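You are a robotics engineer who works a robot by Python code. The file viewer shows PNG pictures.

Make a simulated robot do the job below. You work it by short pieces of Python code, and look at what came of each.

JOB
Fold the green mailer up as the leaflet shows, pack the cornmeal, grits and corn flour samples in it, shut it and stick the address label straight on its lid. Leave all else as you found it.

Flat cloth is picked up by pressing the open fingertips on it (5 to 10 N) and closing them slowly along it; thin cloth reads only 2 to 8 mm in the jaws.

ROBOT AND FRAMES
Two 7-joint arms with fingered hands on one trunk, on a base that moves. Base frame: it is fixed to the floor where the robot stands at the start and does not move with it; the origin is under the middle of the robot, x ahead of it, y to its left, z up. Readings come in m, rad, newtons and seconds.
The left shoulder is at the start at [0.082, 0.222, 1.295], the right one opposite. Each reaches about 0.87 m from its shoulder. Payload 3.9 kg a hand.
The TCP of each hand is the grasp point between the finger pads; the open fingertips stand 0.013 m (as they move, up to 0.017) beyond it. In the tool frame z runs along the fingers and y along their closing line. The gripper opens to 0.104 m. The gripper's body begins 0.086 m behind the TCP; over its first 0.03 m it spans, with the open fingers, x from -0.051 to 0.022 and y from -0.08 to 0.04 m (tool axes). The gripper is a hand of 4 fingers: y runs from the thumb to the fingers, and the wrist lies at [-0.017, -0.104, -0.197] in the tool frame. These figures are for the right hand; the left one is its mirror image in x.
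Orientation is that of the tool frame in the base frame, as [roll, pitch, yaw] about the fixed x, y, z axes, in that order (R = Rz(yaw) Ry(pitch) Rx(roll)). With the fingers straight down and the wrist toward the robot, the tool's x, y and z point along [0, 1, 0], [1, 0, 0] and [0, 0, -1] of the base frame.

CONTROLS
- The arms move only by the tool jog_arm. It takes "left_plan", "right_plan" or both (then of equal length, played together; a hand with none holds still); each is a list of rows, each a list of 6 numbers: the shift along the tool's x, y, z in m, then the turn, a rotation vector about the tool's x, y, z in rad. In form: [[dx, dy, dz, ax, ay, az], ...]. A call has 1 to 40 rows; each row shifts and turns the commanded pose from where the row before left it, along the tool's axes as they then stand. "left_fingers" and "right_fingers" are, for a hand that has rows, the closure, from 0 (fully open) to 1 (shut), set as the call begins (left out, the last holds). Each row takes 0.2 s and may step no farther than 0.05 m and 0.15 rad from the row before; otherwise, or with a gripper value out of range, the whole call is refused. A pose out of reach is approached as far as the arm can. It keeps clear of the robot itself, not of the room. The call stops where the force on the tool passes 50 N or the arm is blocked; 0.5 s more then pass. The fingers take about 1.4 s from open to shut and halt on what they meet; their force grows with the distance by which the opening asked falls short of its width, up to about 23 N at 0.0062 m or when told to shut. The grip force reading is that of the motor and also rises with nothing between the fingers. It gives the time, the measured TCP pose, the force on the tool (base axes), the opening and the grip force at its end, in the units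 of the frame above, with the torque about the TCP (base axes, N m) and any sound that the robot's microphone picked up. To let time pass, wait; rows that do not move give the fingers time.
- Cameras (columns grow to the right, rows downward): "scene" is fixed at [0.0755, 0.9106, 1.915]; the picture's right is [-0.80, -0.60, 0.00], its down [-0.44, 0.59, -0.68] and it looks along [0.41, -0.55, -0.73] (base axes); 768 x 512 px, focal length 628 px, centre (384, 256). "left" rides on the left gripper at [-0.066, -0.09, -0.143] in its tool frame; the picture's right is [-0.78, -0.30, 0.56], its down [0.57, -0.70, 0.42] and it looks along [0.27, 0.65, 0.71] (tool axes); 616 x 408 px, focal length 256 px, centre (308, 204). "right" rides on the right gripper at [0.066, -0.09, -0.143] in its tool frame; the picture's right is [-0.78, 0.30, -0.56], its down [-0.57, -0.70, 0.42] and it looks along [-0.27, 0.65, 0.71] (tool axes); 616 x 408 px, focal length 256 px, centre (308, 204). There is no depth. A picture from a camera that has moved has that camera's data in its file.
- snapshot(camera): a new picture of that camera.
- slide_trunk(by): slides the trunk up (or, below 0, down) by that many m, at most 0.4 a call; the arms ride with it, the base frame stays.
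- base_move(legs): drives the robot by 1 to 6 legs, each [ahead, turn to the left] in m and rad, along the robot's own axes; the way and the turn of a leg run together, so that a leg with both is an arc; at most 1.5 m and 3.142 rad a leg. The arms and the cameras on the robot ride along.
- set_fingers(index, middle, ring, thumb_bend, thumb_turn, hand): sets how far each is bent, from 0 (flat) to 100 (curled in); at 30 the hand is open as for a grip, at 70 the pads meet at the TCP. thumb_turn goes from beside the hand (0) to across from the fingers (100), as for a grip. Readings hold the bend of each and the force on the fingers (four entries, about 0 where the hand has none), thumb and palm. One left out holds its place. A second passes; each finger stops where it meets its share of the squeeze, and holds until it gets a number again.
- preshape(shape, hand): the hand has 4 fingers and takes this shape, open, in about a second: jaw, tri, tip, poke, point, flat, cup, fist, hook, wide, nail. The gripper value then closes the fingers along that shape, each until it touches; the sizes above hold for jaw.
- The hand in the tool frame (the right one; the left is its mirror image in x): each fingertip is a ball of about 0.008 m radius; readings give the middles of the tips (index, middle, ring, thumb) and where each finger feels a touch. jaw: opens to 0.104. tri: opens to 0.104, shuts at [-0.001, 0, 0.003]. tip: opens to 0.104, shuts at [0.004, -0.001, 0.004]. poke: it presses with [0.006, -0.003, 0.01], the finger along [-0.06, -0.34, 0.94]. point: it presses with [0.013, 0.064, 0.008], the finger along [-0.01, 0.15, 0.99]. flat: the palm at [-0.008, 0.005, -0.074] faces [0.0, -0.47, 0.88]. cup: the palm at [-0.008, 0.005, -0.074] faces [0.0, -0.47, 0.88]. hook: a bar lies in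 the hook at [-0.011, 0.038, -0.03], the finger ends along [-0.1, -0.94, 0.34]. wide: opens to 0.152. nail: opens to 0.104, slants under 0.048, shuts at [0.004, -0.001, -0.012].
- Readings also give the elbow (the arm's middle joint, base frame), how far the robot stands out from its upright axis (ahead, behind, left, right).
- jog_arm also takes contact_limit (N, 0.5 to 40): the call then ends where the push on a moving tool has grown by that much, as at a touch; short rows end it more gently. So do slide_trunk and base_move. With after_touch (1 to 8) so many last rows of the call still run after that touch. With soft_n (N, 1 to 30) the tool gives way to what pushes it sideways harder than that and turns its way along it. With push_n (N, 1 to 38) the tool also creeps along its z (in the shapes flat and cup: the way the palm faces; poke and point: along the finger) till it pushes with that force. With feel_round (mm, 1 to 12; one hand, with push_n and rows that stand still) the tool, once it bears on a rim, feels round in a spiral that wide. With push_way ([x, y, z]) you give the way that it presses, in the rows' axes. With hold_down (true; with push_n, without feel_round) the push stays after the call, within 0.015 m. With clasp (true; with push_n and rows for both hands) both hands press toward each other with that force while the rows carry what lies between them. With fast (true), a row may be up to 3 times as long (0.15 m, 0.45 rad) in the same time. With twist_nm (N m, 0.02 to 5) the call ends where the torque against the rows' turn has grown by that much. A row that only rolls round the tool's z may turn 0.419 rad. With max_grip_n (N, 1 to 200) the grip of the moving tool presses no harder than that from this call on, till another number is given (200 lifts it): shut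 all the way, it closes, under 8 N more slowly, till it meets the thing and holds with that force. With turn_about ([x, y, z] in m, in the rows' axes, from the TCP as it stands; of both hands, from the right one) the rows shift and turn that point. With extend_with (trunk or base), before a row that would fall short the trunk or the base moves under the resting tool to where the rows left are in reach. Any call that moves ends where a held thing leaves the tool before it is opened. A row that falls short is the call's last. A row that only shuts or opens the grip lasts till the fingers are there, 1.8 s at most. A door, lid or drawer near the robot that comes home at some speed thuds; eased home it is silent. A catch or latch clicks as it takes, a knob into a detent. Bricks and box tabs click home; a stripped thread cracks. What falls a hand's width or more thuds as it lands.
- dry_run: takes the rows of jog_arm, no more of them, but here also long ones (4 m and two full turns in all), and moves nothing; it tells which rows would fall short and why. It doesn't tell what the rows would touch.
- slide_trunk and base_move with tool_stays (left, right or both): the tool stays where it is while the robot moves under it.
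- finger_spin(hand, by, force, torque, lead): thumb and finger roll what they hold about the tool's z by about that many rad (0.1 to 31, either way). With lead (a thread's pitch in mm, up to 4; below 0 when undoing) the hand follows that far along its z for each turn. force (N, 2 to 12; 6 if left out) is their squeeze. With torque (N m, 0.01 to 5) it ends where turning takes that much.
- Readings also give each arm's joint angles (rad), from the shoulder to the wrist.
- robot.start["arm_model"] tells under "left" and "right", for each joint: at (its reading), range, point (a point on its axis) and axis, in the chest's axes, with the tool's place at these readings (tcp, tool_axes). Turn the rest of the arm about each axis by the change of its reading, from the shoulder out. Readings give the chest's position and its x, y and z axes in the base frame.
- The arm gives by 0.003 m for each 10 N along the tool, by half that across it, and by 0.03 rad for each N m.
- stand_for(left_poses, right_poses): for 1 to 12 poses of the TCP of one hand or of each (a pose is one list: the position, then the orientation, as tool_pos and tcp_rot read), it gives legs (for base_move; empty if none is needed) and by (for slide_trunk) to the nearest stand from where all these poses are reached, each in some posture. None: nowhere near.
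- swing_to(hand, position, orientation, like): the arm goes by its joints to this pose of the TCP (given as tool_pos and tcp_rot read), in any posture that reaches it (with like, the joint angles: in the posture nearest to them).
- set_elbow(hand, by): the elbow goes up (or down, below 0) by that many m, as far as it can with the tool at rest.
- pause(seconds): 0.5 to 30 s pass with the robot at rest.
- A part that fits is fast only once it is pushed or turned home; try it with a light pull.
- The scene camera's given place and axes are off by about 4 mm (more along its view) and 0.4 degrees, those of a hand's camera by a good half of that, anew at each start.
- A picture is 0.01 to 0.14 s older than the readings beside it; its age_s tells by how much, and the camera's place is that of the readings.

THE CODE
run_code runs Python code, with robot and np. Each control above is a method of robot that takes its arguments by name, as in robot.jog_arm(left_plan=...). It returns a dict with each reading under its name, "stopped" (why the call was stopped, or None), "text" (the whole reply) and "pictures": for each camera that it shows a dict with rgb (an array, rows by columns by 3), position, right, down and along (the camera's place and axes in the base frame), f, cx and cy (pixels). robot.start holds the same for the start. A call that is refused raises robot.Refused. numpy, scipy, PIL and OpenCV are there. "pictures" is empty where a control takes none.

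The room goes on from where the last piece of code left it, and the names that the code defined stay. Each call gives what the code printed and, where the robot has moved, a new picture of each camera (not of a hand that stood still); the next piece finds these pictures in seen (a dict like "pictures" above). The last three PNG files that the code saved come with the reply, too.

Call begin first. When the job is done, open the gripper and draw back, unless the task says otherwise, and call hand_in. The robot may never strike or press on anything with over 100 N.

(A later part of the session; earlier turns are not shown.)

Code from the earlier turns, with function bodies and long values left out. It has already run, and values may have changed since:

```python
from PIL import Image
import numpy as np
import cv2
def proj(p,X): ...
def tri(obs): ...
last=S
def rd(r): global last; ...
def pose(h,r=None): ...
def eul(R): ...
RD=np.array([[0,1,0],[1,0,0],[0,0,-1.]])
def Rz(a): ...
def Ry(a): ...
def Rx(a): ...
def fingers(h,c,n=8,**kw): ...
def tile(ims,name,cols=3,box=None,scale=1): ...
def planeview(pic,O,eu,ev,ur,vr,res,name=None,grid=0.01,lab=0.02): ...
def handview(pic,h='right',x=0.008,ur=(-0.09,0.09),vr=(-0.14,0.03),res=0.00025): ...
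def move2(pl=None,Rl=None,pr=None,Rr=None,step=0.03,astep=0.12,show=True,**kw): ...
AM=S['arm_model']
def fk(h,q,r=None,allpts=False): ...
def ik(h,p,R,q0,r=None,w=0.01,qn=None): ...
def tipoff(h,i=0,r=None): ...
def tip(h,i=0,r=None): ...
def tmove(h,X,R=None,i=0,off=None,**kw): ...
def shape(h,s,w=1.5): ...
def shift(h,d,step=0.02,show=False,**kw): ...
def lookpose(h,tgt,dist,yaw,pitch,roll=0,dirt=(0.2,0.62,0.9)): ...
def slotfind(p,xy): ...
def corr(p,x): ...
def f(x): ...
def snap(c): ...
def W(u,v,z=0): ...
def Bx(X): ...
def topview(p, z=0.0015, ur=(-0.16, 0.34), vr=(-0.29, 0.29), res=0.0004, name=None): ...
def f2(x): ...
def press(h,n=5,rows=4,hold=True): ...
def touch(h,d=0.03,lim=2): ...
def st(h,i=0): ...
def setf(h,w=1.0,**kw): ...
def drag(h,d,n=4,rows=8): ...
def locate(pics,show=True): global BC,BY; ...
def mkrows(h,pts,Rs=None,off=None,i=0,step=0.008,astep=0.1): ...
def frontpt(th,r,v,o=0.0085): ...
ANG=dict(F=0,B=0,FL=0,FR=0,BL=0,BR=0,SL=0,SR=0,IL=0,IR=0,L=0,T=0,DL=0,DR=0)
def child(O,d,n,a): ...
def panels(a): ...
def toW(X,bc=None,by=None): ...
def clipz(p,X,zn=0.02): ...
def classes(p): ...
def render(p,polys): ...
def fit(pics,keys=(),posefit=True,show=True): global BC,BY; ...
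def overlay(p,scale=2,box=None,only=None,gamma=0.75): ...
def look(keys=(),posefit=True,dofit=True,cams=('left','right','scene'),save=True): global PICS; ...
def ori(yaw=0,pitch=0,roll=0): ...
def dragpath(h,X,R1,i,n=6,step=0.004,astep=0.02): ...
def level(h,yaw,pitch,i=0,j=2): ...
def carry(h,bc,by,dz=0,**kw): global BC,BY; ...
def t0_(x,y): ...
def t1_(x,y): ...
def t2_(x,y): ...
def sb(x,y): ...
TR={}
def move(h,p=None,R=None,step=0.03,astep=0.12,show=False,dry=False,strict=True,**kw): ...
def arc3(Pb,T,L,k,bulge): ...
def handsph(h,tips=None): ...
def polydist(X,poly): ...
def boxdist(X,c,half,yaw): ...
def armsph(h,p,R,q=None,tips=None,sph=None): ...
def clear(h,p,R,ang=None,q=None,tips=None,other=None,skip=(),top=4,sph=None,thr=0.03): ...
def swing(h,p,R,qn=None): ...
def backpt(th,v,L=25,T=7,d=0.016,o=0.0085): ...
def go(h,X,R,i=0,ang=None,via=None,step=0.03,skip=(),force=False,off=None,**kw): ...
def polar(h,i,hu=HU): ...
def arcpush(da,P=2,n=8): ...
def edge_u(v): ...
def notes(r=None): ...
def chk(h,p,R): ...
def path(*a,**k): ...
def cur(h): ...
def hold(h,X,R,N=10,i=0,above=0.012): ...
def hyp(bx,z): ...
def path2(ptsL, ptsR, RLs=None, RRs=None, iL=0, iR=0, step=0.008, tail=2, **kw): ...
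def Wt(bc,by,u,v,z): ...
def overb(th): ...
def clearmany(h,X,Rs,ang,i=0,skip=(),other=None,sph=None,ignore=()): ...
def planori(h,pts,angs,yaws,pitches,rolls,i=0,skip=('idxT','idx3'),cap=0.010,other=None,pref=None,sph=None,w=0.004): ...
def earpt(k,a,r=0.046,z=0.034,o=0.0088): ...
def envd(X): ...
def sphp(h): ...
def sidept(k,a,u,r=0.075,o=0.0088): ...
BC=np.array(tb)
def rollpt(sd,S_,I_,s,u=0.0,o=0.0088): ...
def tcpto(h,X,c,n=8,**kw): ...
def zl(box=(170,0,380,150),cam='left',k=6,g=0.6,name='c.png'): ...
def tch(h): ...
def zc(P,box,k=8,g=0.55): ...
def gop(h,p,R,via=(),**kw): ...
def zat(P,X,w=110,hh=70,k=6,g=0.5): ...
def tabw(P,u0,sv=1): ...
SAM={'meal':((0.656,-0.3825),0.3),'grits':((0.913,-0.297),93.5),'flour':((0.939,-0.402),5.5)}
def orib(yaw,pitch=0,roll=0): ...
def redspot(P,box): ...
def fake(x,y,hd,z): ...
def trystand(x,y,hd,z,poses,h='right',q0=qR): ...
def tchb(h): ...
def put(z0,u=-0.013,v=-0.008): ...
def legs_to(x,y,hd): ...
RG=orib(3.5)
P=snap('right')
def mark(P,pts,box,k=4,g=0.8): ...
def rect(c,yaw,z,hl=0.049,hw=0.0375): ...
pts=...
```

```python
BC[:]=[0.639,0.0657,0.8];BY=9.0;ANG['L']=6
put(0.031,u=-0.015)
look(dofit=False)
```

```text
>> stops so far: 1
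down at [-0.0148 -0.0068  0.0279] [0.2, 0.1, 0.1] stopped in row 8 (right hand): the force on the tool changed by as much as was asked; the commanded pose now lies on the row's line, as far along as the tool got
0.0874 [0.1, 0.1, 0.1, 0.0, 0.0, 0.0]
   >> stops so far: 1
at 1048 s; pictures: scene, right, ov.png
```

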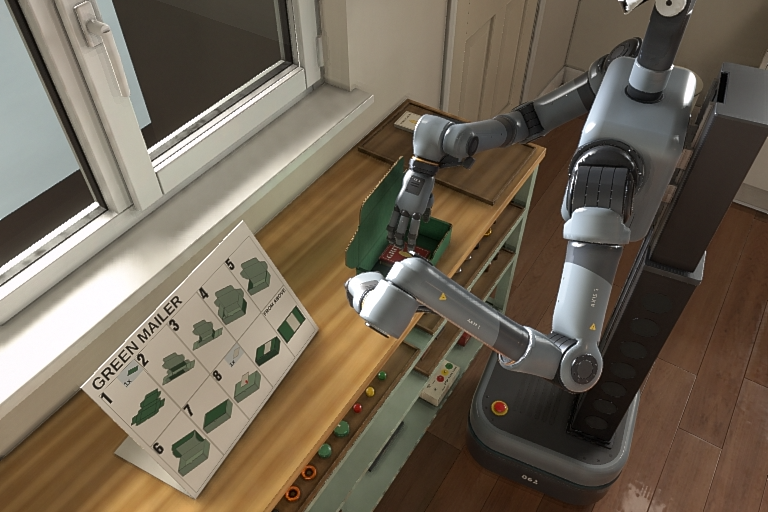

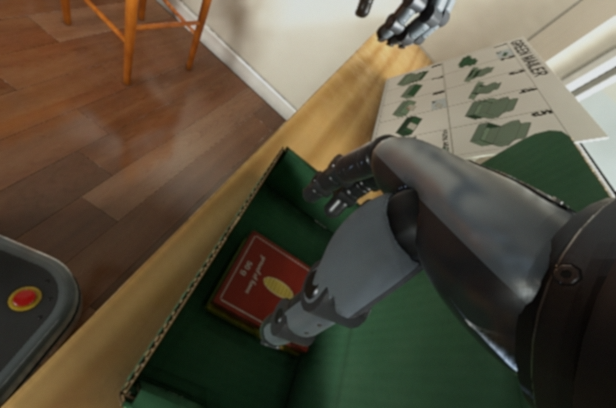

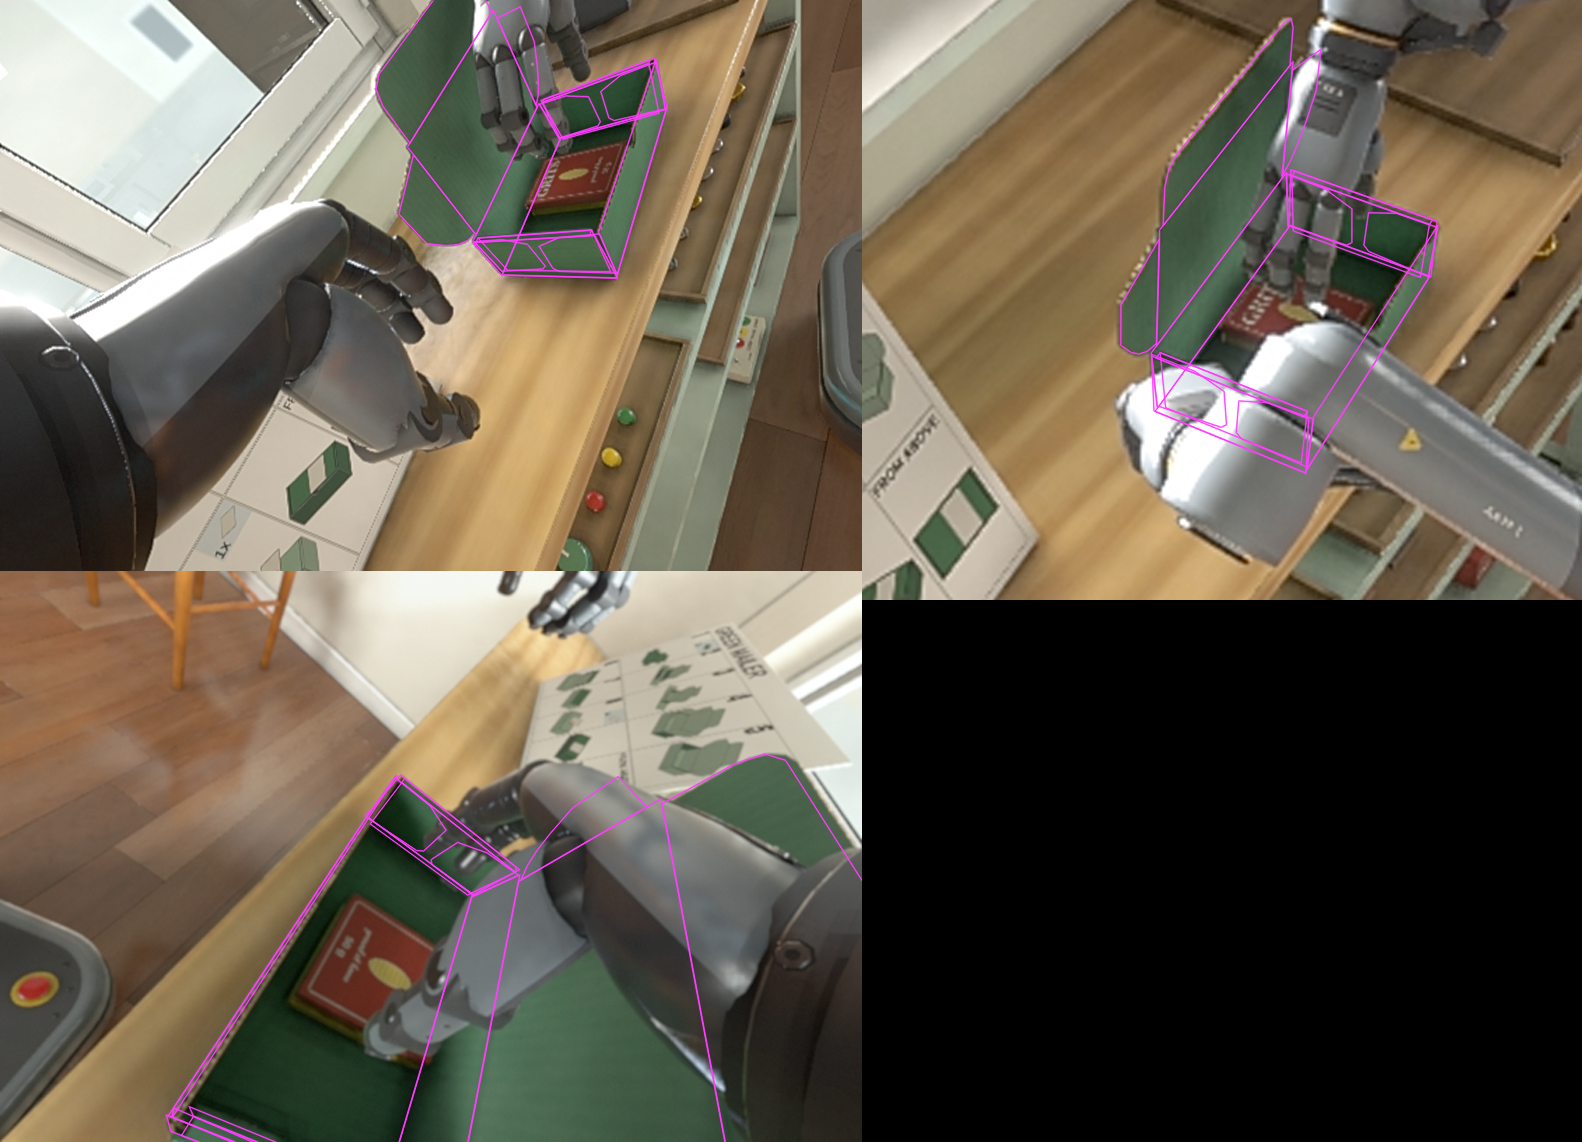

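```python
def notes(r=None):
    r=r or last
    for l in r['text'].split('\n'):
        if not any(l.startswith(s) for s in ('t:','left_','right_','trunk travel','robot x','stands out','chest ','left joints allow','right joints allow','stops so far')): print('   >>',l)
RG=orib(95.5);pG=np.array([0.922,-0.4047,0.82])
gop('right',W(-0.02,-0.25,0.14),ori(90),via=[W(-0.02,-0.02,0.13)],step=0.03)
gop('right',pG+[0,0,0.11],RG,step=0.03)
gop('right',pG+[0,0,0.04],RG,step=0.02)
print(np.round(last['right_joint angles'],2),last['right_elbow'])
P=snap('right');Image.fromarray(mark(P,rect(*SAM['flour'],0.819),(120,120,460,408))).save('c.png')
p=pG;q,e1,e2=ik('right',p,RG,np.array(last['right_joint angles']));print(e1,clear('right',p,RG,None,q,top=6))
```

```text
[ 0.69  0.78 -0.25  1.11  1.47 -1.6  -1.35] [0.5955, -0.5239, 1.0615]
7.2215607236911945e-06 tray-idxT:-4 table-idxT:8 stand-idx1:19
at 1055 s; pictures: scene, right, c.png
```

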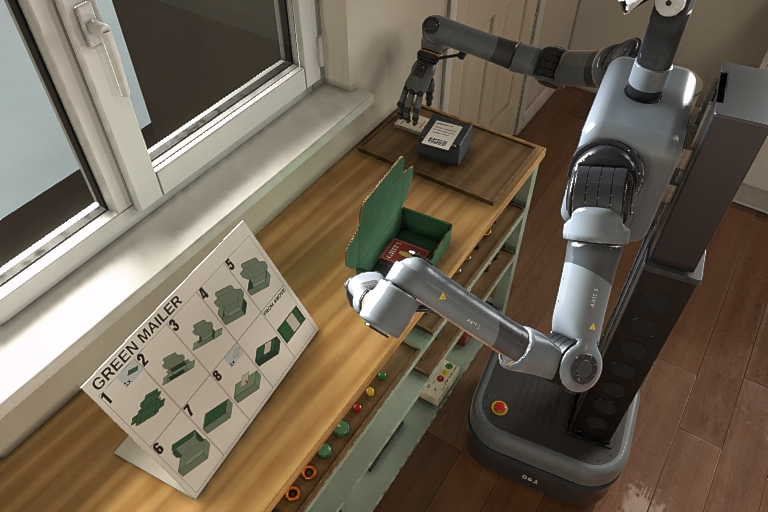

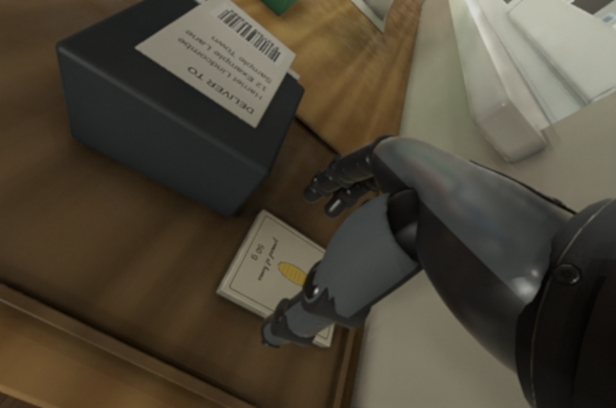

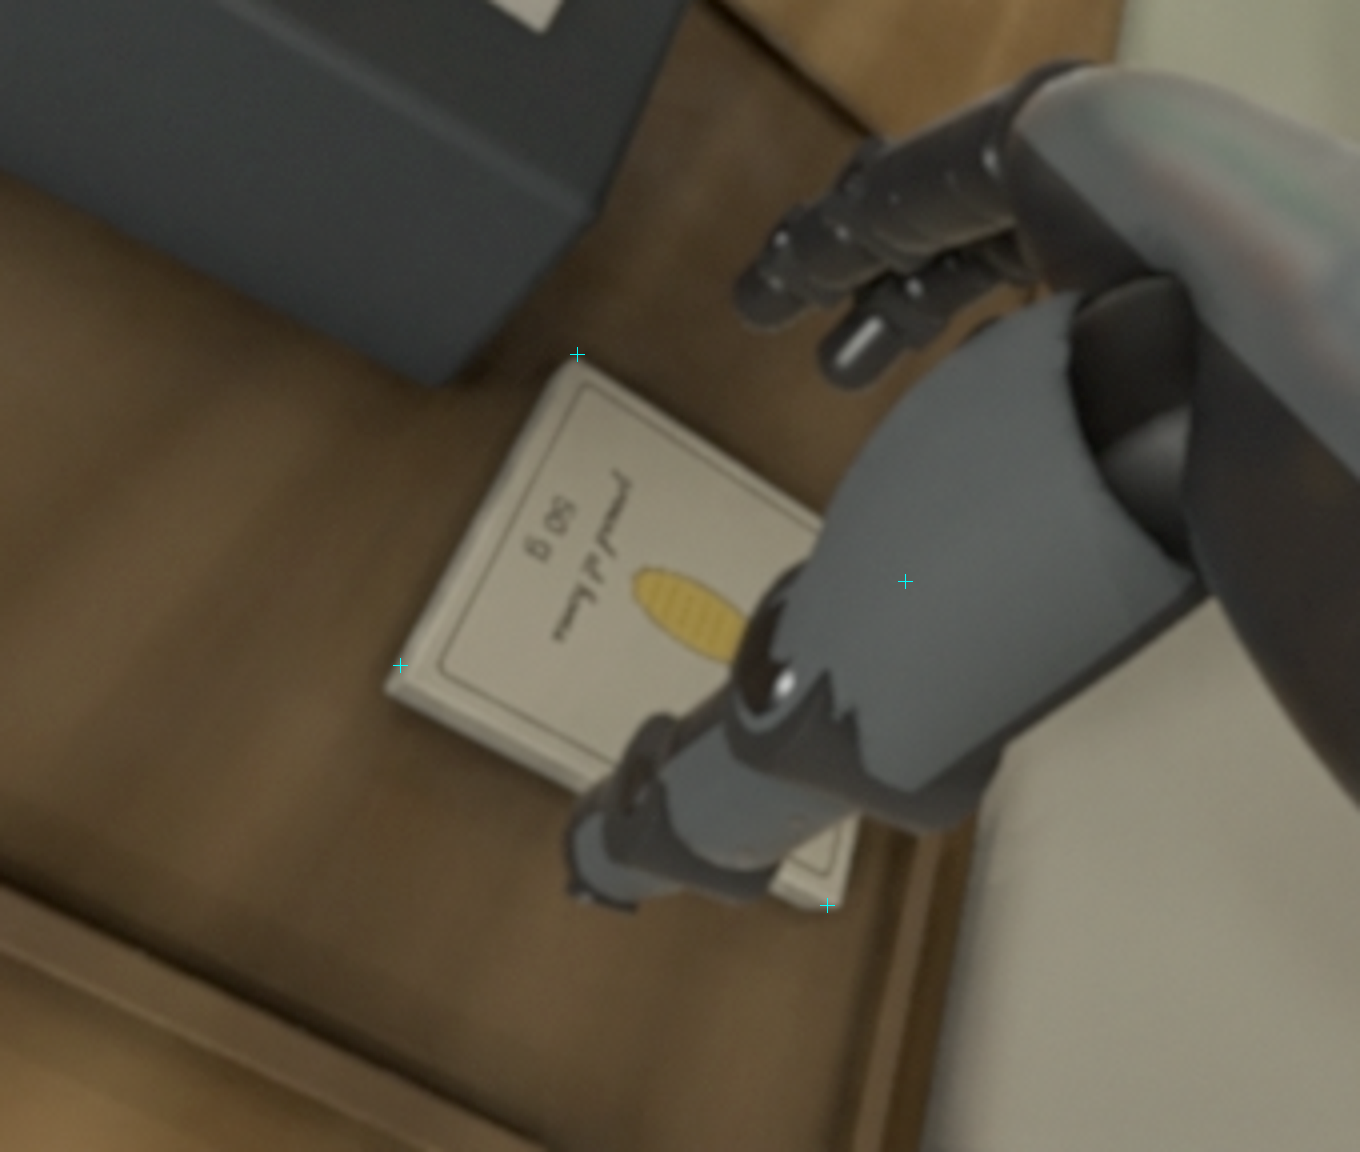

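```python
fingers('right',0.14,3)
shift('right',[0.001,0,-0.05],step=0.004,contact_limit=1.5);print(np.round(pose('right')[0],4),last['right_wrist_force'],last['right_finger forces'],last['stopped'])
if pose('right')[0][2]<0.823:
    fingers('right',1.0,8,max_grip_n=12);notes();tchb('right');print(last['right_finger_gap'],last['right_mean force'])
    shift('right',[0,0,0.02],step=0.004);notes();rd(robot.pause(seconds=0.6));tchb('right');print(last['right_finger_gap'],last.get('right_mean force'))
```

```text
[ 0.9237 -0.4053  0.8213] [0.0, 0.0, 0.3] [0.0, 0.3, 0.1, 0.0, 0.0, 0.1] stopped in row 12 (right hand): the force on the tool changed by as much as was asked; the commanded pose now lies on the row's line, as far along as the tool got
 touch 0 [ 0.9093 -0.3706  0.8176] tip [ 0.9095 -0.3658  0.8169] 6.5
 touch 1 [ 0.9312 -0.3667  0.8148] tip [ 0.9314 -0.363   0.8173] 4.5
 touch 2 [ 0.9532 -0.3661  0.8204] tip [ 0.9529 -0.3611  0.8214] 1.9
 touch 3 [ 0.9275 -0.4446  0.8184] tip [ 0.9273 -0.4496  0.8186] 11.9
0.0702 [-0.11, 0.03, 0.51]
 touch 0 [ 0.9092 -0.3704  0.8357] tip [ 0.9097 -0.3656  0.8362] 6.9
 touch 1 [ 0.9308 -0.368   0.8366] tip [ 0.9316 -0.3628  0.8366] 3.1
 touch 2 [ 0.9527 -0.3658  0.8402] tip [ 0.9531 -0.3609  0.8406] 1.6
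 touch 3 [ 0.9255 -0.4444  0.8377] tip [ 0.9279 -0.451   0.8373] 11.5
0.0703 [0.15, 0.02, -0.81]
at 1063 s; pictures: scene, right
```

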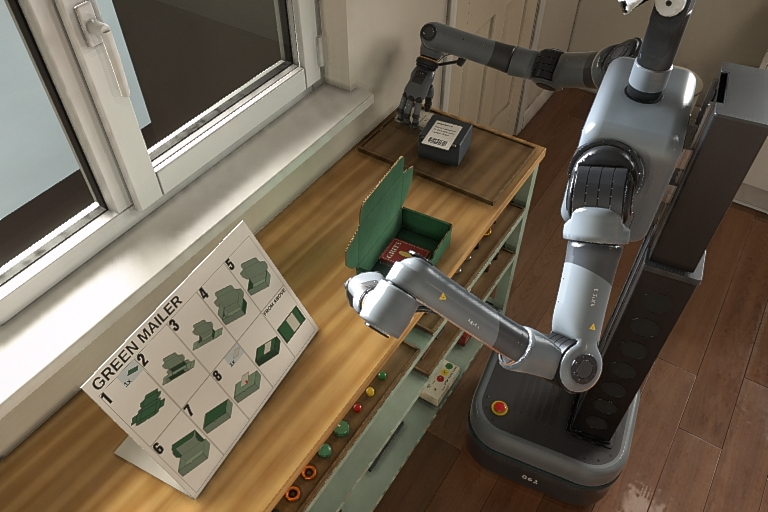

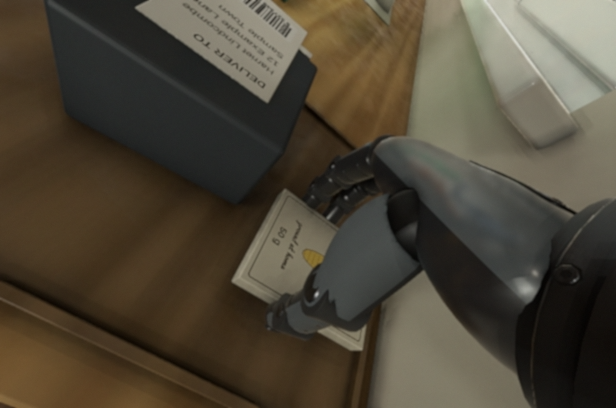

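```python
gop('right',np.array([0.923,-0.405,0.94]),RG,step=0.015)
gop('right',W(-0.02,-0.25,0.14),ori(90),step=0.02)
gop('right',W(-0.02,-0.008,0.115),ori(90),step=0.02);notes();print(last['right_finger_gap'])
put(0.041,u=-0.0125)
look(dofit=False)
```

```text
0.0704
down at [-0.0137 -0.0089  0.0403] [0.4, -0.4, 0.6] stopped in row 8 (right hand): the force on the tool changed by as much as was asked; the commanded pose now lies on the row's line, as far along as the tool got
0.0868 [0.1, 0.0, 0.0, 0.0, 0.1, 0.0]
at 1081 s; pictures: scene, right, ov.png
```

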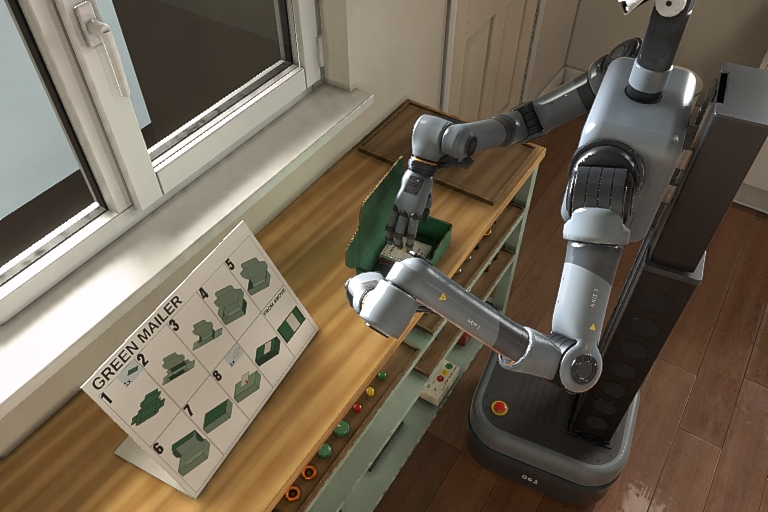

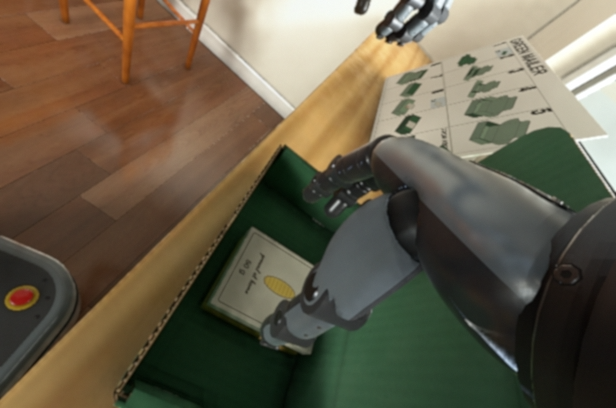

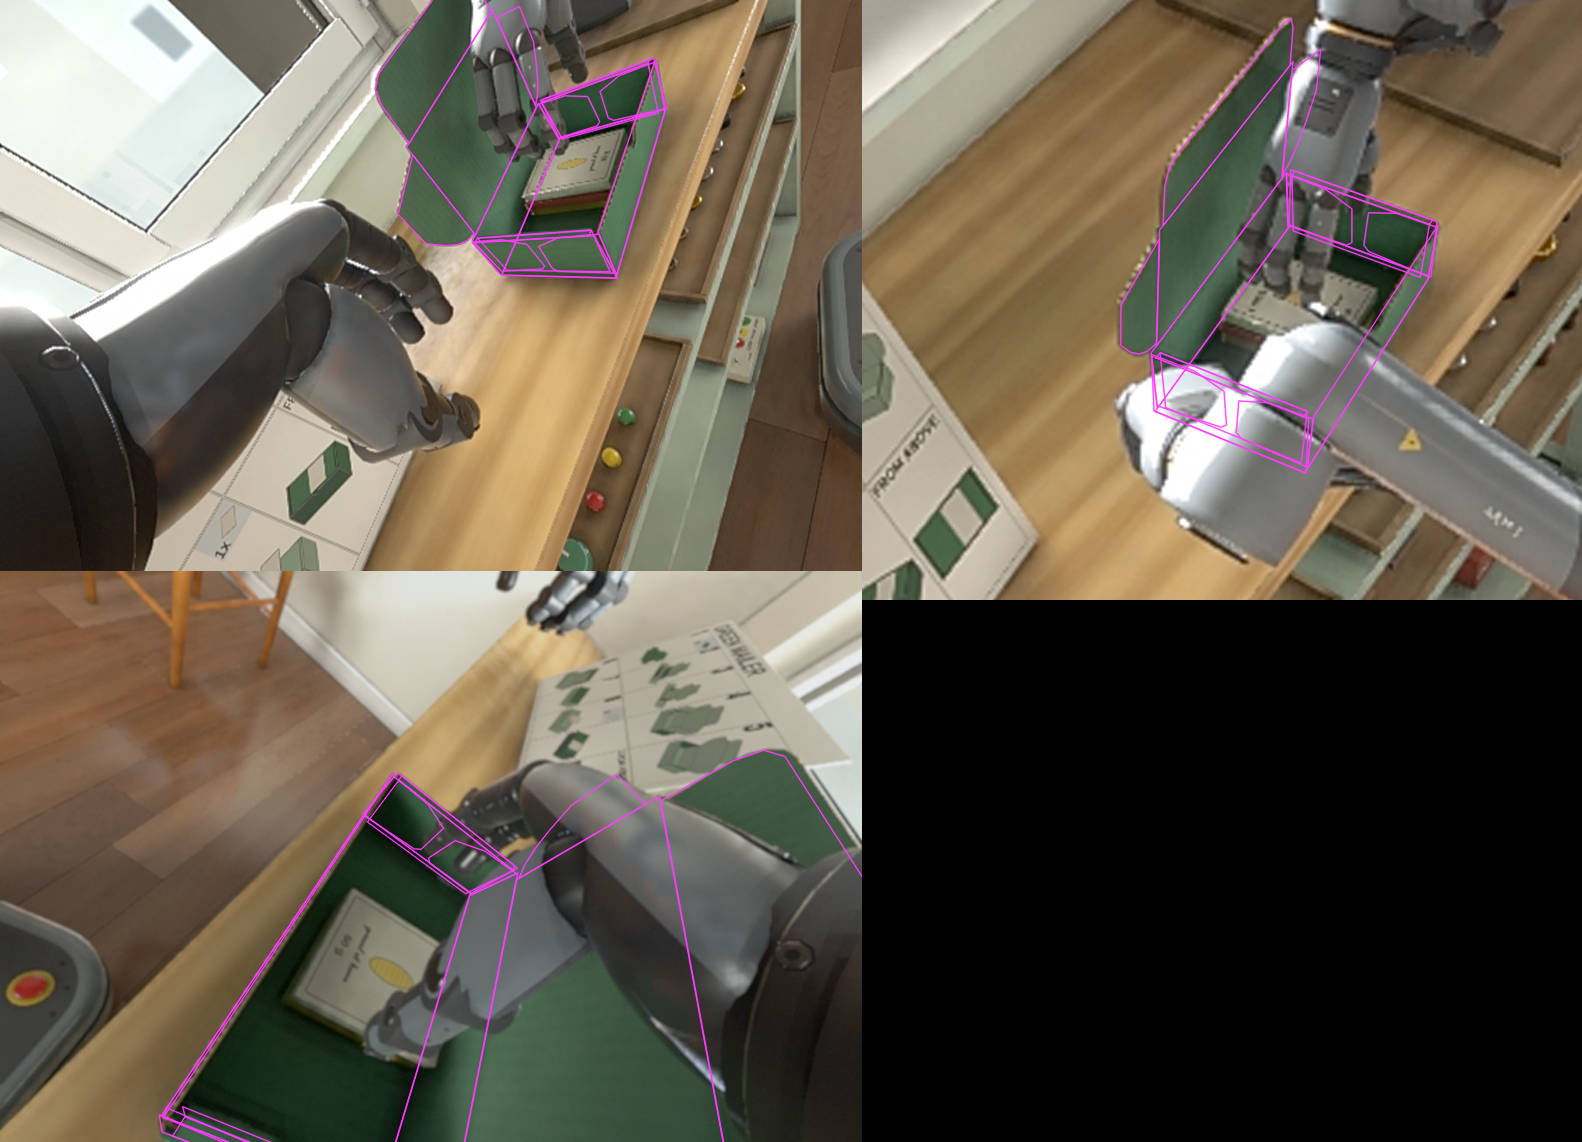

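```python
def Rw(): return Rz(BY)
def lidfr(k,**a):
    _,FR=panels({**ANG,**a});return FR[k]
def tuckpose(T,L=None,beta=40,d0=0.038,v0=-0.06,lag=0,h='right'):
    a={'T':T}
    if L is not None:a['L']=L
    O,d,n,e=lidfr('T',**a);X=O+d*d0+e*v0
    a['T']=T-lag;_,d,n,_=lidfr('T',**a)
    y=-n;z=-np.cos(np.radians(beta))*d+np.sin(np.radians(beta))*e*(1 if h=='right' else -1);x=np.cross(y,z)
    return W(*X),Rw()@np.c_[x,y,z]
jawshut=[[0.007,0.008,0.004],[-0.011,0.008,0.004],[-0.03,0.008,0],[0,-0.009,0.003]]
def mir(t): return [[-a,b,c] for a,b,c in t]
pointR=[[0.0124,0.063,0.0003],[-0.0109,-0.007,-0.0565],[-0.03,-0.0087,-0.0605],[0.0195,0.0299,-0.026]]
qL=np.array([0.677,0.836,-1.133,1.883,0.949,-1.089,0.042]);qL=np.array([0.3,0.5,-0.4,1.7,0.6,-1.3,0.0])
print(np.round(last['left_joint angles'],2))
def seqcheck(h,seq,stn,tips,q0,other=None,skip=(),thr=0.02):
    global last
    r=fake(*stn);keep=last;last={**last,**r};q=np.array(q0,float);sph=handsph(h,tips);rg=np.array(AM[h]['range']);out=None
    try:
        for lab,p,R,a in seq:
            q,e1,e2=ik(h,p,R,q,r,qn=0.7*q+0.3*np.array(q0))
            pts=fk(h,q,r,True)[2]
            print(' ',lab,'ERR%.3f/%.2f'%(e1,e2) if e1>0.002 or e2>0.02 else '',np.round(q,2),'m%.2f'%min((q-rg[:,0]).min(),(rg[:,1]-q).min()),'el',np.round(pts[3],2),clear(h,p,R,a,q,other=other,sph=sph,skip=skip,thr=thr))
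            out=armsph(h,p,R,q,sph=sph)[:2]
    finally: last=keep
    return out
for stn in ((0.06,0.0,0.15,1.25),(0.12,0.0,0.15,1.22)):
    print(stn)
    Rh=ori(-25,0);ph=W(-0.025,0.0,0.05)-Rh@np.array(mir(pointR)[0])
    oth=seqcheck('left',[('hold',ph,Rh,{'T':100})],stn,mir(pointR),qL)
    for beta in (40,55):
        print(' beta',beta)
        seqcheck('right',[(T,*tuckpose(T,beta=beta,v0=-0.065,lag=T*0.1),{'T':T}) for T in (0,35,70,102)],stn,jawshut,[0.3,0.5,-0.4,1.7,0.6,-1.3,0.0],other=oth,skip=('idxT','midT','thT','rngT','idx3','mid3','rng3','th3'))
```

```text
[-0.22  0.69  0.75  2.08  1.57 -1.71 -0.78]
(0.06, 0.0, 0.15, 1.25)
  hold  [ 0.15  0.23 -0.7   1.89  0.04 -1.24  0.39] m0.63 el [0.16 0.29 0.97] F-th3:3
 beta 40
  0  [ 0.41  0.2  -0.13  1.83  0.61 -1.27  0.62] m0.60 el [ 0.32 -0.23  1.  ] T-idx2:7
  35  [ 0.08  0.17 -0.2   2.    0.61 -0.68  0.2 ] m0.51 el [ 0.22 -0.24  0.97] T-idx2:8
  70  [ 0.06  0.53 -0.54  1.8   0.54  0.32  0.22] m0.72 el [ 0.23 -0.33  0.99] T-th2:7
  102  [ 0.26  0.45 -0.71  1.27  0.38  1.08  0.14] m0.85 el [ 0.28 -0.3   1.  ] T-th2:6 table-wrist:11 L-rng2:19
 beta 55
  0  [ 0.36  0.18 -0.03  1.8   0.84 -1.16  0.56] m0.58 el [ 0.3  -0.23  0.99] T-idx2:7 L-rng2:18
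  35  [ 0.12  0.11 -0.02  1.91  1.12 -0.78 -0.12] m0.51 el [ 0.23 -0.23  0.97] T-idx2:8 L-rng2:16
  70  [ 0.12 -0.17  0.31  1.69  1.7  -1.05 -1.21] m0.23 el [ 0.22 -0.16  0.97] T-th2:7 L-rng2:14
  102  [ 0.37 -0.16  0.59  1.2   1.97 -1.53 -1.88] m0.24 el [ 0.28 -0.15  0.99] T-rng2:6 L-rng2:13 table-wrist:14
(0.12, 0.0, 0.15, 1.22)
  hold  [ 0.02  0.3  -0.76  2.13 -0.02 -1.34  0.42] m0.38 el [0.17 0.3  0.94] F-th3:3
 beta 40
  0  [ 0.31  0.17 -0.15  2.09  0.54 -1.41  0.69] m0.43 el [ 0.35 -0.23  0.96] T-idx2:7
  35  [-0.06  0.14 -0.25  2.24  0.48 -0.77  0.28] m0.27 el [ 0.24 -0.24  0.93] T-idx2:8
  70  [-0.13  0.51 -0.49  2.06  0.49  0.2   0.16] m0.46 el [ 0.23 -0.34  0.96] T-th2:7
  102  [ 0.05  0.51 -0.66  1.61  0.32  0.95  0.08] m0.91 el [ 0.28 -0.33  0.96] T-th2:6 table-wrist:11 L-rng2:19
 beta 55
  0  [ 0.23  0.14 -0.05  2.07  0.76 -1.27  0.66] m0.45 el [ 0.32 -0.23  0.95] T-idx2:7 L-rng2:18
  35  [-0.05  0.1  -0.08  2.17  0.99 -0.8   0.02] m0.35 el [ 0.24 -0.24  0.93] T-idx2:8 L-rng2:16
  70  [-0.09 -0.21  0.19  1.99  1.65 -1.02 -1.09] m0.19 el [ 0.22 -0.16  0.93] T-th2:7 L-rng2:14
  102  [ 0.11 -0.27  0.45  1.59  1.98 -1.46 -1.75] m0.13 el [ 0.27 -0.14  0.94] T-rng2:6 L-rng2:13 table-wrist:14
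at 1081 s; pictures: none, as the robot has not moved
```

```python
def jawtips(c):
    g=0.104*(1-c)/2+0.008
    return [[0.007+0.005*(1-c),g,0.004],[-0.011,g,0.004],[-0.030-0.005*(1-c),g,0.0],[0,-g-0.0005,0.002]]
def closepose(h,L,D=97,c=0.66,yaw=27,lagp=0,x=0.088,y=0.034,tips=None,B=None):
    """thumb on the dust flap, index behind the lid"""
    s=-1 if h=='right' else 1;k='DR' if h=='right' else 'DL'
    a={'L':L,k:D}
    if B is not None:a['B']=B
    O,d,n,e=lidfr(k,**a);X=O+e*x+d*y-n*0.008
    th=L+(B or ANG['B'])-90
    R=Rw()@Ry(-(th-lagp))@Rz(-s*yaw)@RD
    t=np.array((tips or (jawtips(c) if h=='right' else mir(jawtips(c))))[3])
    return W(*X)-R@t,R
tipshut=[[0.004,0.008,0.004],[-0.011,0.058,0.004],[-0.035,0.058,0],[0.004,-0.009,0.004]]
for stn in ((0.05,0.0,0.15,1.27),(0.10,0.0,0.15,1.27)):
    print(stn)
    Rh=ori(-40,3);ph=W(-0.02,0.012,0.05)-Rh@np.array(mir(pointR)[0])
    oth=seqcheck('left',[('hold',ph,Rh,{'T':100})],stn,mir(pointR),qL)
    seqcheck('right',[(T,*tuckpose(T,L=6-T*0.1,beta=35,v0=-0.07,lag=T*0.08),{'T':T,'L':6-T*0.1}) for T in (0,35,70,102)],stn,tipshut,[0.3,0.5,-0.4,1.7,0.6,-1.3,0.0],other=oth,skip=('idxT','thT','idx3','th3'))
    for L in (6,35,60):
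        a={'L':L,'DL':97,'DR':97,'T':65}
        oth=seqcheck('left',[(L,*closepose('left',L),a)],stn,mir(jawtips(0.66)),qL)
        seqcheck('right',[(L,*closepose('right',L),a)],stn,jawtips(0.66),qL,other=oth)
```

```text
(0.05, 0.0, 0.15, 1.27)
  hold  [ 0.27  0.32 -0.64  1.79  0.38 -1.19  0.08] m0.72 el [0.18 0.32 1.01] F-th2:6
  0  [ 0.43  0.22 -0.16  1.77  0.55 -1.25  0.59] m0.62 el [ 0.31 -0.23  1.03] T-idx2:7
  35  [ 0.14  0.16 -0.21  1.92  0.48 -0.7   0.27] m0.56 el [ 0.23 -0.24  0.99] T-th2:7
  70  [ 0.07  0.41 -0.46  1.76  0.54  0.14  0.15] m0.75 el [ 0.22 -0.3   1.  ] T-th2:6
  102  [ 0.25  0.4  -0.65  1.29  0.42  0.9   0.12] m0.81 el [ 0.26 -0.29  1.01] T-th2:5
  6  [ 0.52  0.31 -0.49  1.65  0.38 -1.25  0.21] m0.71 el [0.25 0.32 1.04] DL-thT:-2 L-idxT:-1 T-th1:2
  6  [ 0.48  0.39 -0.42  1.68  0.47 -1.24  0.13] m0.77 el [ 0.33 -0.27  1.04] DR-thT:-2 L-idxT:-1 T-th1:2
  35  [ 0.03  0.15 -0.49  1.85 -0.2  -0.68  0.11] m0.55 el [0.12 0.26 0.98] DL-thT:-1 L-idxT:-1 T-th1:2
  35  [ 0.01  0.23 -0.41  1.91 -0.03 -0.67 -0.  ] m0.61 el [ 0.19 -0.26  0.99] DR-thT:-2 L-idxT:-1 T-th1:2
  60  [-0.26 -0.12 -0.39  1.77  0.12  0.02 -0.71] m0.28 el [0.05 0.18 0.99] DL-thT:-2 L-idxT:-1 T-th1:2 ML-th2:8
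  60  [-0.25  0.04 -0.36  1.81  0.2   0.02 -0.62] m0.44 el [ 0.11 -0.22  0.98] DR-thT:-1 L-idxT:-1 T-th1:2 MR-th2:8
(0.1, 0.0, 0.15, 1.27)
  hold  [ 0.13  0.37 -0.66  1.96  0.32 -1.22  0.11] m0.55 el [0.19 0.33 1.  ] F-th2:6
  0  [ 0.3   0.18 -0.19  1.97  0.49 -1.31  0.62] m0.55 el [ 0.32 -0.23  1.01] T-idx2:7
  35  [-0.01  0.14 -0.26  2.09  0.41 -0.73  0.29] m0.43 el [ 0.23 -0.24  0.98] T-th2:7
  70  [-0.09  0.39 -0.45  1.92  0.48  0.12  0.12] m0.60 el [ 0.22 -0.31  1.  ] T-th2:6
  102  [ 0.09  0.42 -0.63  1.47  0.37  0.86  0.08] m0.82 el [ 0.27 -0.3   1.  ] T-th2:5
  6  [ 0.38  0.34 -0.49  1.86  0.34 -1.31  0.24] m0.66 el [0.26 0.33 1.02] DL-thT:-2 L-idxT:-1 T-th1:2
  6  [ 0.35  0.4  -0.44  1.88  0.41 -1.3   0.18] m0.63 el [ 0.35 -0.28  1.03] DR-thT:-2 L-idxT:-1 T-th1:2
  35  [-0.13  0.17 -0.52  2.01 -0.25 -0.69  0.09] m0.51 el [0.12 0.26 0.98] DL-thT:-1 L-idxT:-1 T-th1:2
  35  [-0.14  0.22 -0.46  2.05 -0.11 -0.68  0.  ] m0.47 el [ 0.19 -0.26  0.98] DR-thT:-2 L-idxT:-1 T-th1:2
  60  [-0.43 -0.06 -0.46  1.9   0.12  0.04 -0.72] m0.34 el [0.05 0.18 1.  ] DL-thT:-2 L-idxT:-1 T-th1:2 ML-th2:8
  60  [-0.41  0.05 -0.42  1.92  0.17  0.04 -0.65] m0.45 el [ 0.11 -0.22  0.99] DR-thT:-1 L-idxT:-1 T-th1:2 MR-th2:8
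at 1081 s; pictures: none, as the robot has not moved
```

```python
gop('right',np.array([0.62,-0.33,1.0]),orib(40),via=[W(-0.03,-0.02,0.17)])
rd(robot.slide_trunk(by=0.2));notes()
print(pose('left')[0],pose('right')[0],last['left_elbow'],last['right_elbow'])
rd(robot.base_move(legs=[[-0.07,0.0]]));notes()
L=legs_to(0.0,-0.02,0.15);print(L)
rd(robot.base_move(legs=L));notes();print(last['robot x, y, heading'],pose('left')[0],pose('right')[0])
rd(robot.slide_trunk(by=float(1.26-last['chest position'][2])));notes();print(last['chest position'])
```

```text
warn s=0.56  0.005 0.028
Traceback (most recent call last):
  File "code134", line 1, in <module>
    gop('right',np.array([0.62,-0.33,1.0]),orib(40),via=[W(-0.03,-0.02,0.17)])
    ~~~^^^^^^^^^^^^^^^^^^^^^^^^^^^^^^^^^^^^^^^^^^^^^^^^^^^^^^^^^^^^^^^^^^^^^^^
  File "code107", line 3, in gop
    return go(h,p,R,off=[0,0,0],via=list(via),**kw)
  File "code41", line 15, in go
    if not force: raise RuntimeError('not clear')
                  ^^^^^^^^^^^^^^^^^^^^^^^^^^^^^^^
RuntimeError: not clear
at 1083 s; pictures: scene, right
```

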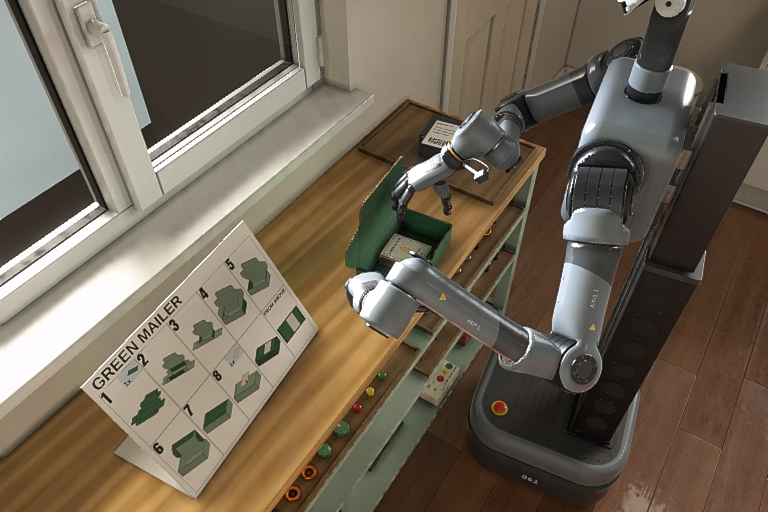

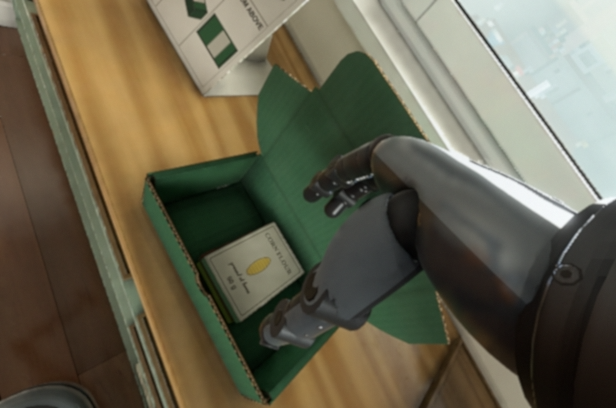

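```python
rd(robot.slide_trunk(by=0.24));notes()
print(pose('left')[0],pose('right')[0],last['left_elbow'],last['right_elbow'])
rd(robot.base_move(legs=[[-0.07,0.0]]));notes()
L=legs_to(0.0,-0.02,0.15);print(L)
rd(robot.base_move(legs=L));notes();print(last['robot x, y, heading'],pose('left')[0],pose('right')[0])
rd(robot.slide_trunk(by=float(1.26-last['chest position'][2])));notes();print(last['chest position'])
```

```text
[0.5305 0.3294 1.2106] [0.6108 0.0431 1.2096] [0.1841, 0.2222, 1.2268] [0.5996, -0.3459, 1.2605]
[[0.0, -1.0431117487223602], [-0.2666102961252622, 0.0], [0.0, 0.9781117487223607]]
[-0.0102, -0.0172, 0.192] [0.2843 0.5018 1.2117] [0.3597 0.2128 1.2092]
[-0.0135, -0.0176, 1.2631]
at 1098 s; pictures: scene, right, left
```

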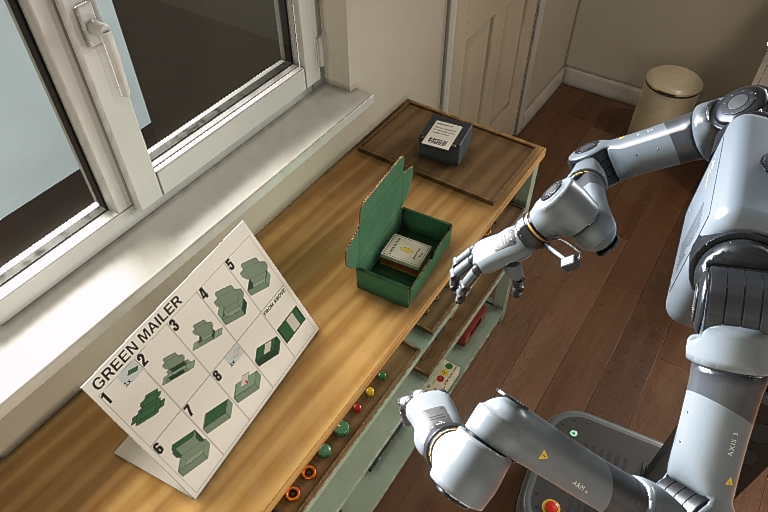

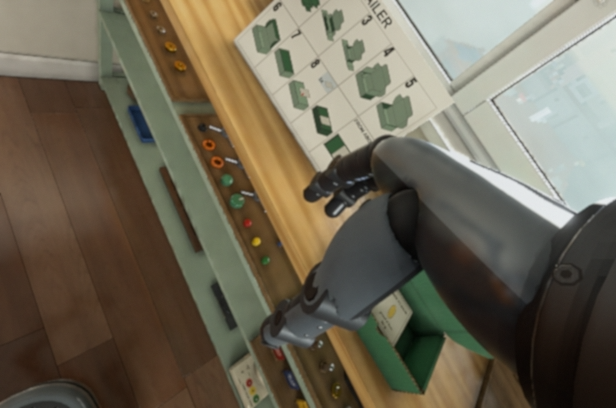

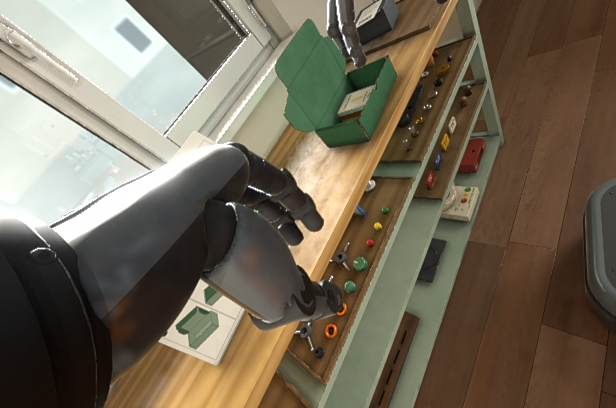

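```python
rd(robot.base_move(legs=[[0.035,-0.04]]));notes();print(last['robot x, y, heading'])
QN=np.array([0.3,0.4,-0.4,1.7,0.5,-1.2,0.2])
swing('right',np.array([0.50,-0.14,1.04]),ori(25,-5),QN)
print(np.round(last['right_joint angles'],2),last['right_elbow'])
gop('left',W(-0.10,0.2,0.2),ori(-35,-3))
print(np.round(last['left_joint angles'],2),last['left_elbow'])
shape('left','point',0.5);shape('right','tip',1.5);fingers('right',0.6,6,max_grip_n=16)
print(last['right_fingertips'])
look(('L','B'))
```

```text
[0.0207, -0.0108, 0.151]
q [ 0.07 -0.14 -0.01  2.46  0.17 -1.86 -0.34] 0.0002 ['', '', '', '', '', '', '']
[-0.494, 2.264, 0.264, 2.185, -1.567, 0.276, -2.625]
[-0.49  2.26  0.26  2.18 -1.57  0.28 -2.62] [0.2289, -0.4319, 1.4293]
[ 0.17  0.59 -0.21  2.23  0.72 -1.44  0.04] [0.1124, 0.3829, 1.026]
[[0.009, 0.0281, 0.003], [-0.0111, -0.0033, -0.0468], [-0.0299, -0.0072, -0.0534], [0.0001, -0.0297, 0.0028]]
BC [0.639  0.0657 0.8   ] BY 9.00 moved [0. 0.] {'L': 6.0, 'B': 87.0}
at 1115 s; pictures: scene, right, left, ov.png
```

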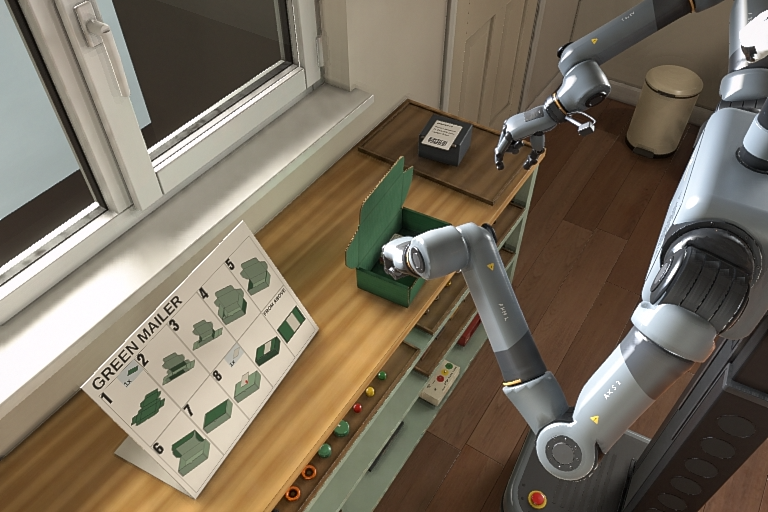

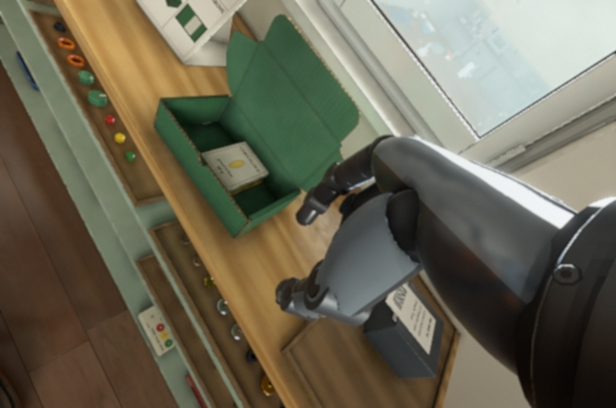

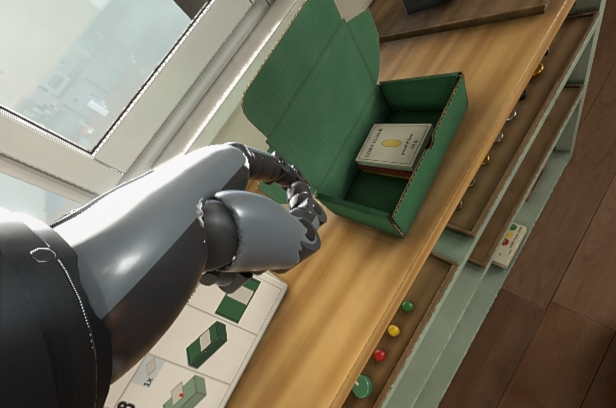

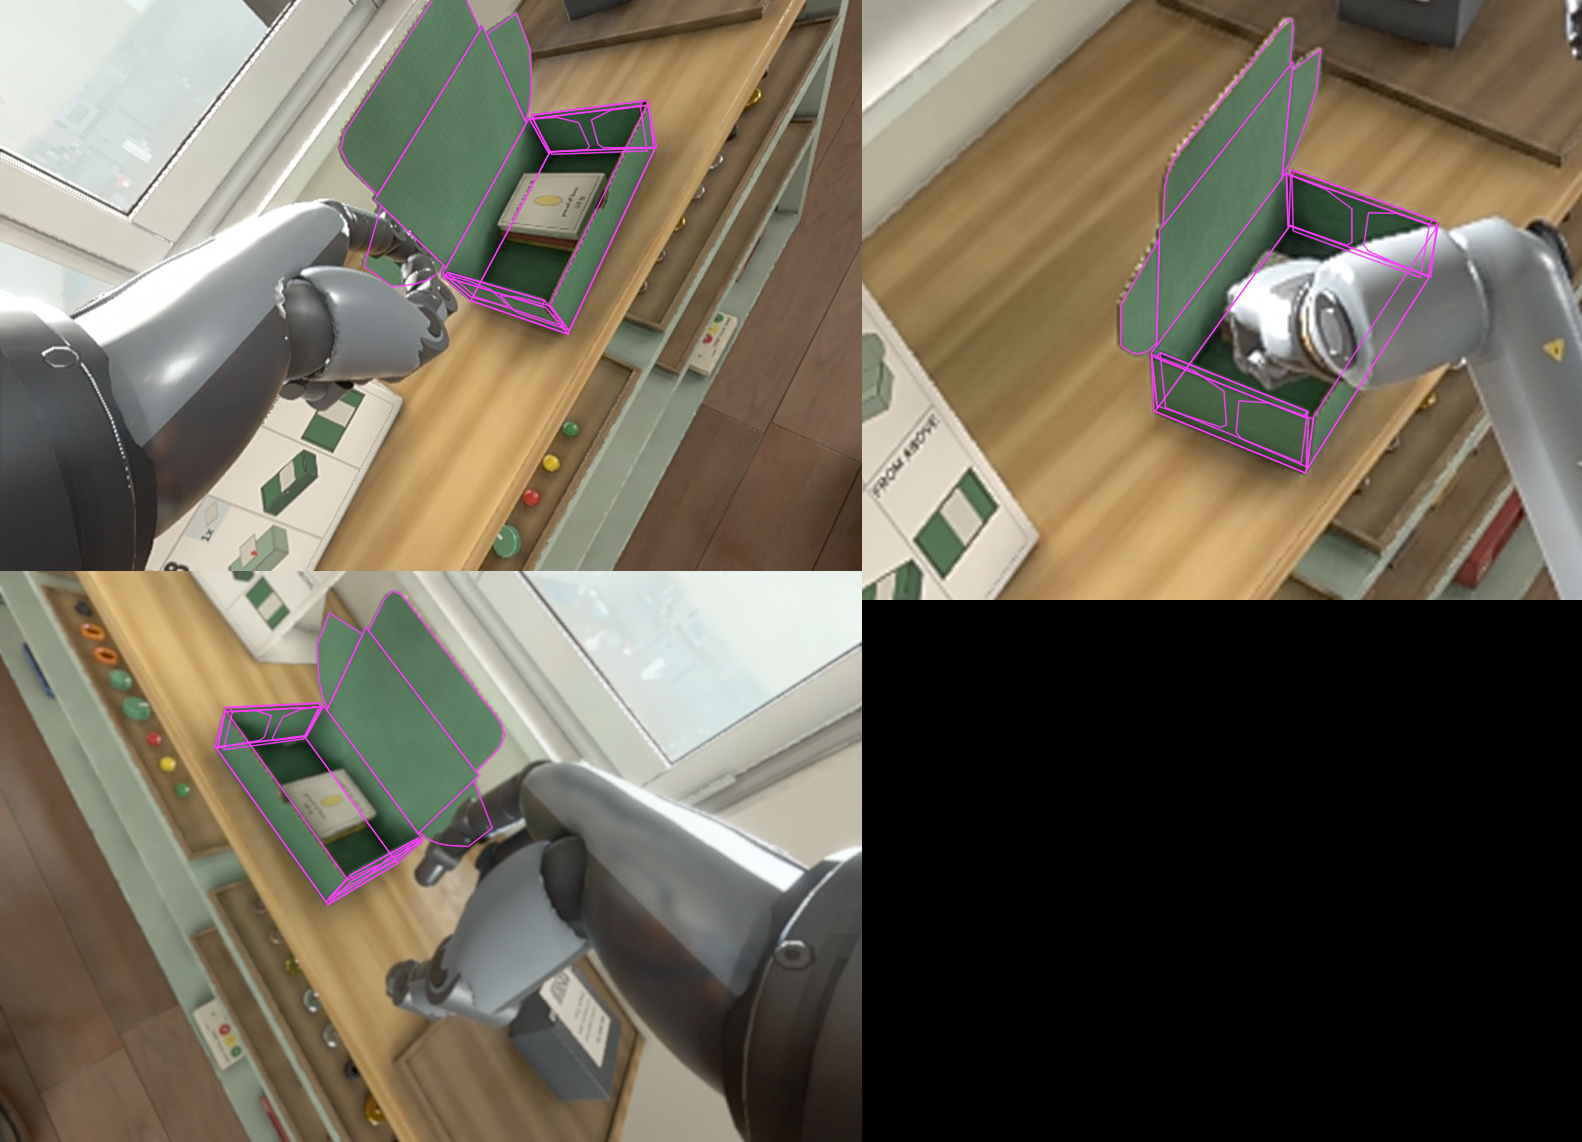

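```python
pT=np.array([0.46,-0.52,0.98]);RT=ori(0,-15)
print(ik('right',pT,RT,QN))
gop('right',pT,RT,force=True)
swing('right',pT+[0.01,0,0],RT,QN)
print(np.round(last['right_joint angles'],2),last['right_elbow'])
```

```text
(array([-0.3840834 ,  0.39555318,  0.86493495,  2.11775258,  1.10128836,
       -1.29558386, -0.51749768]), np.float64(2.7140219192169448e-05), np.float64(0.0001999795980468002))
  warn s=0.32  0.002 0.022
  warn s=0.37  0.004 0.038
  warn s=0.42  0.005 0.054
!! right err 0.2784 0.333
   >> right hand out of reach, approached as far as the arm can: row 4 (row 4: joint 7 at its end (1 is at the shoulder); short by 0.011 m and 0.0 rad)
Traceback (most recent call last):
  File "code137", line 3, in <module>
    gop('right',pT,RT,force=True)
    ~~~^^^^^^^^^^^^^^^^^^^^^^^^^^
  File "code107", line 3, in gop
    return go(h,p,R,off=[0,0,0],via=list(via),**kw)
  File "code41", line 16, in go
    r=move(h,p,R,step=step,**kw)
  File "code38", line 26, in move
    if not dry and not chk(h,p,R) and strict and 'contact_limit' not in kw: raise RuntimeError('move fell short')
                                                                            ^^^^^^^^^^^^^^^^^^^^^^^^^^^^^^^^^^^^^
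RuntimeError: move fell short
at 1117 s; pictures: scene, right
```

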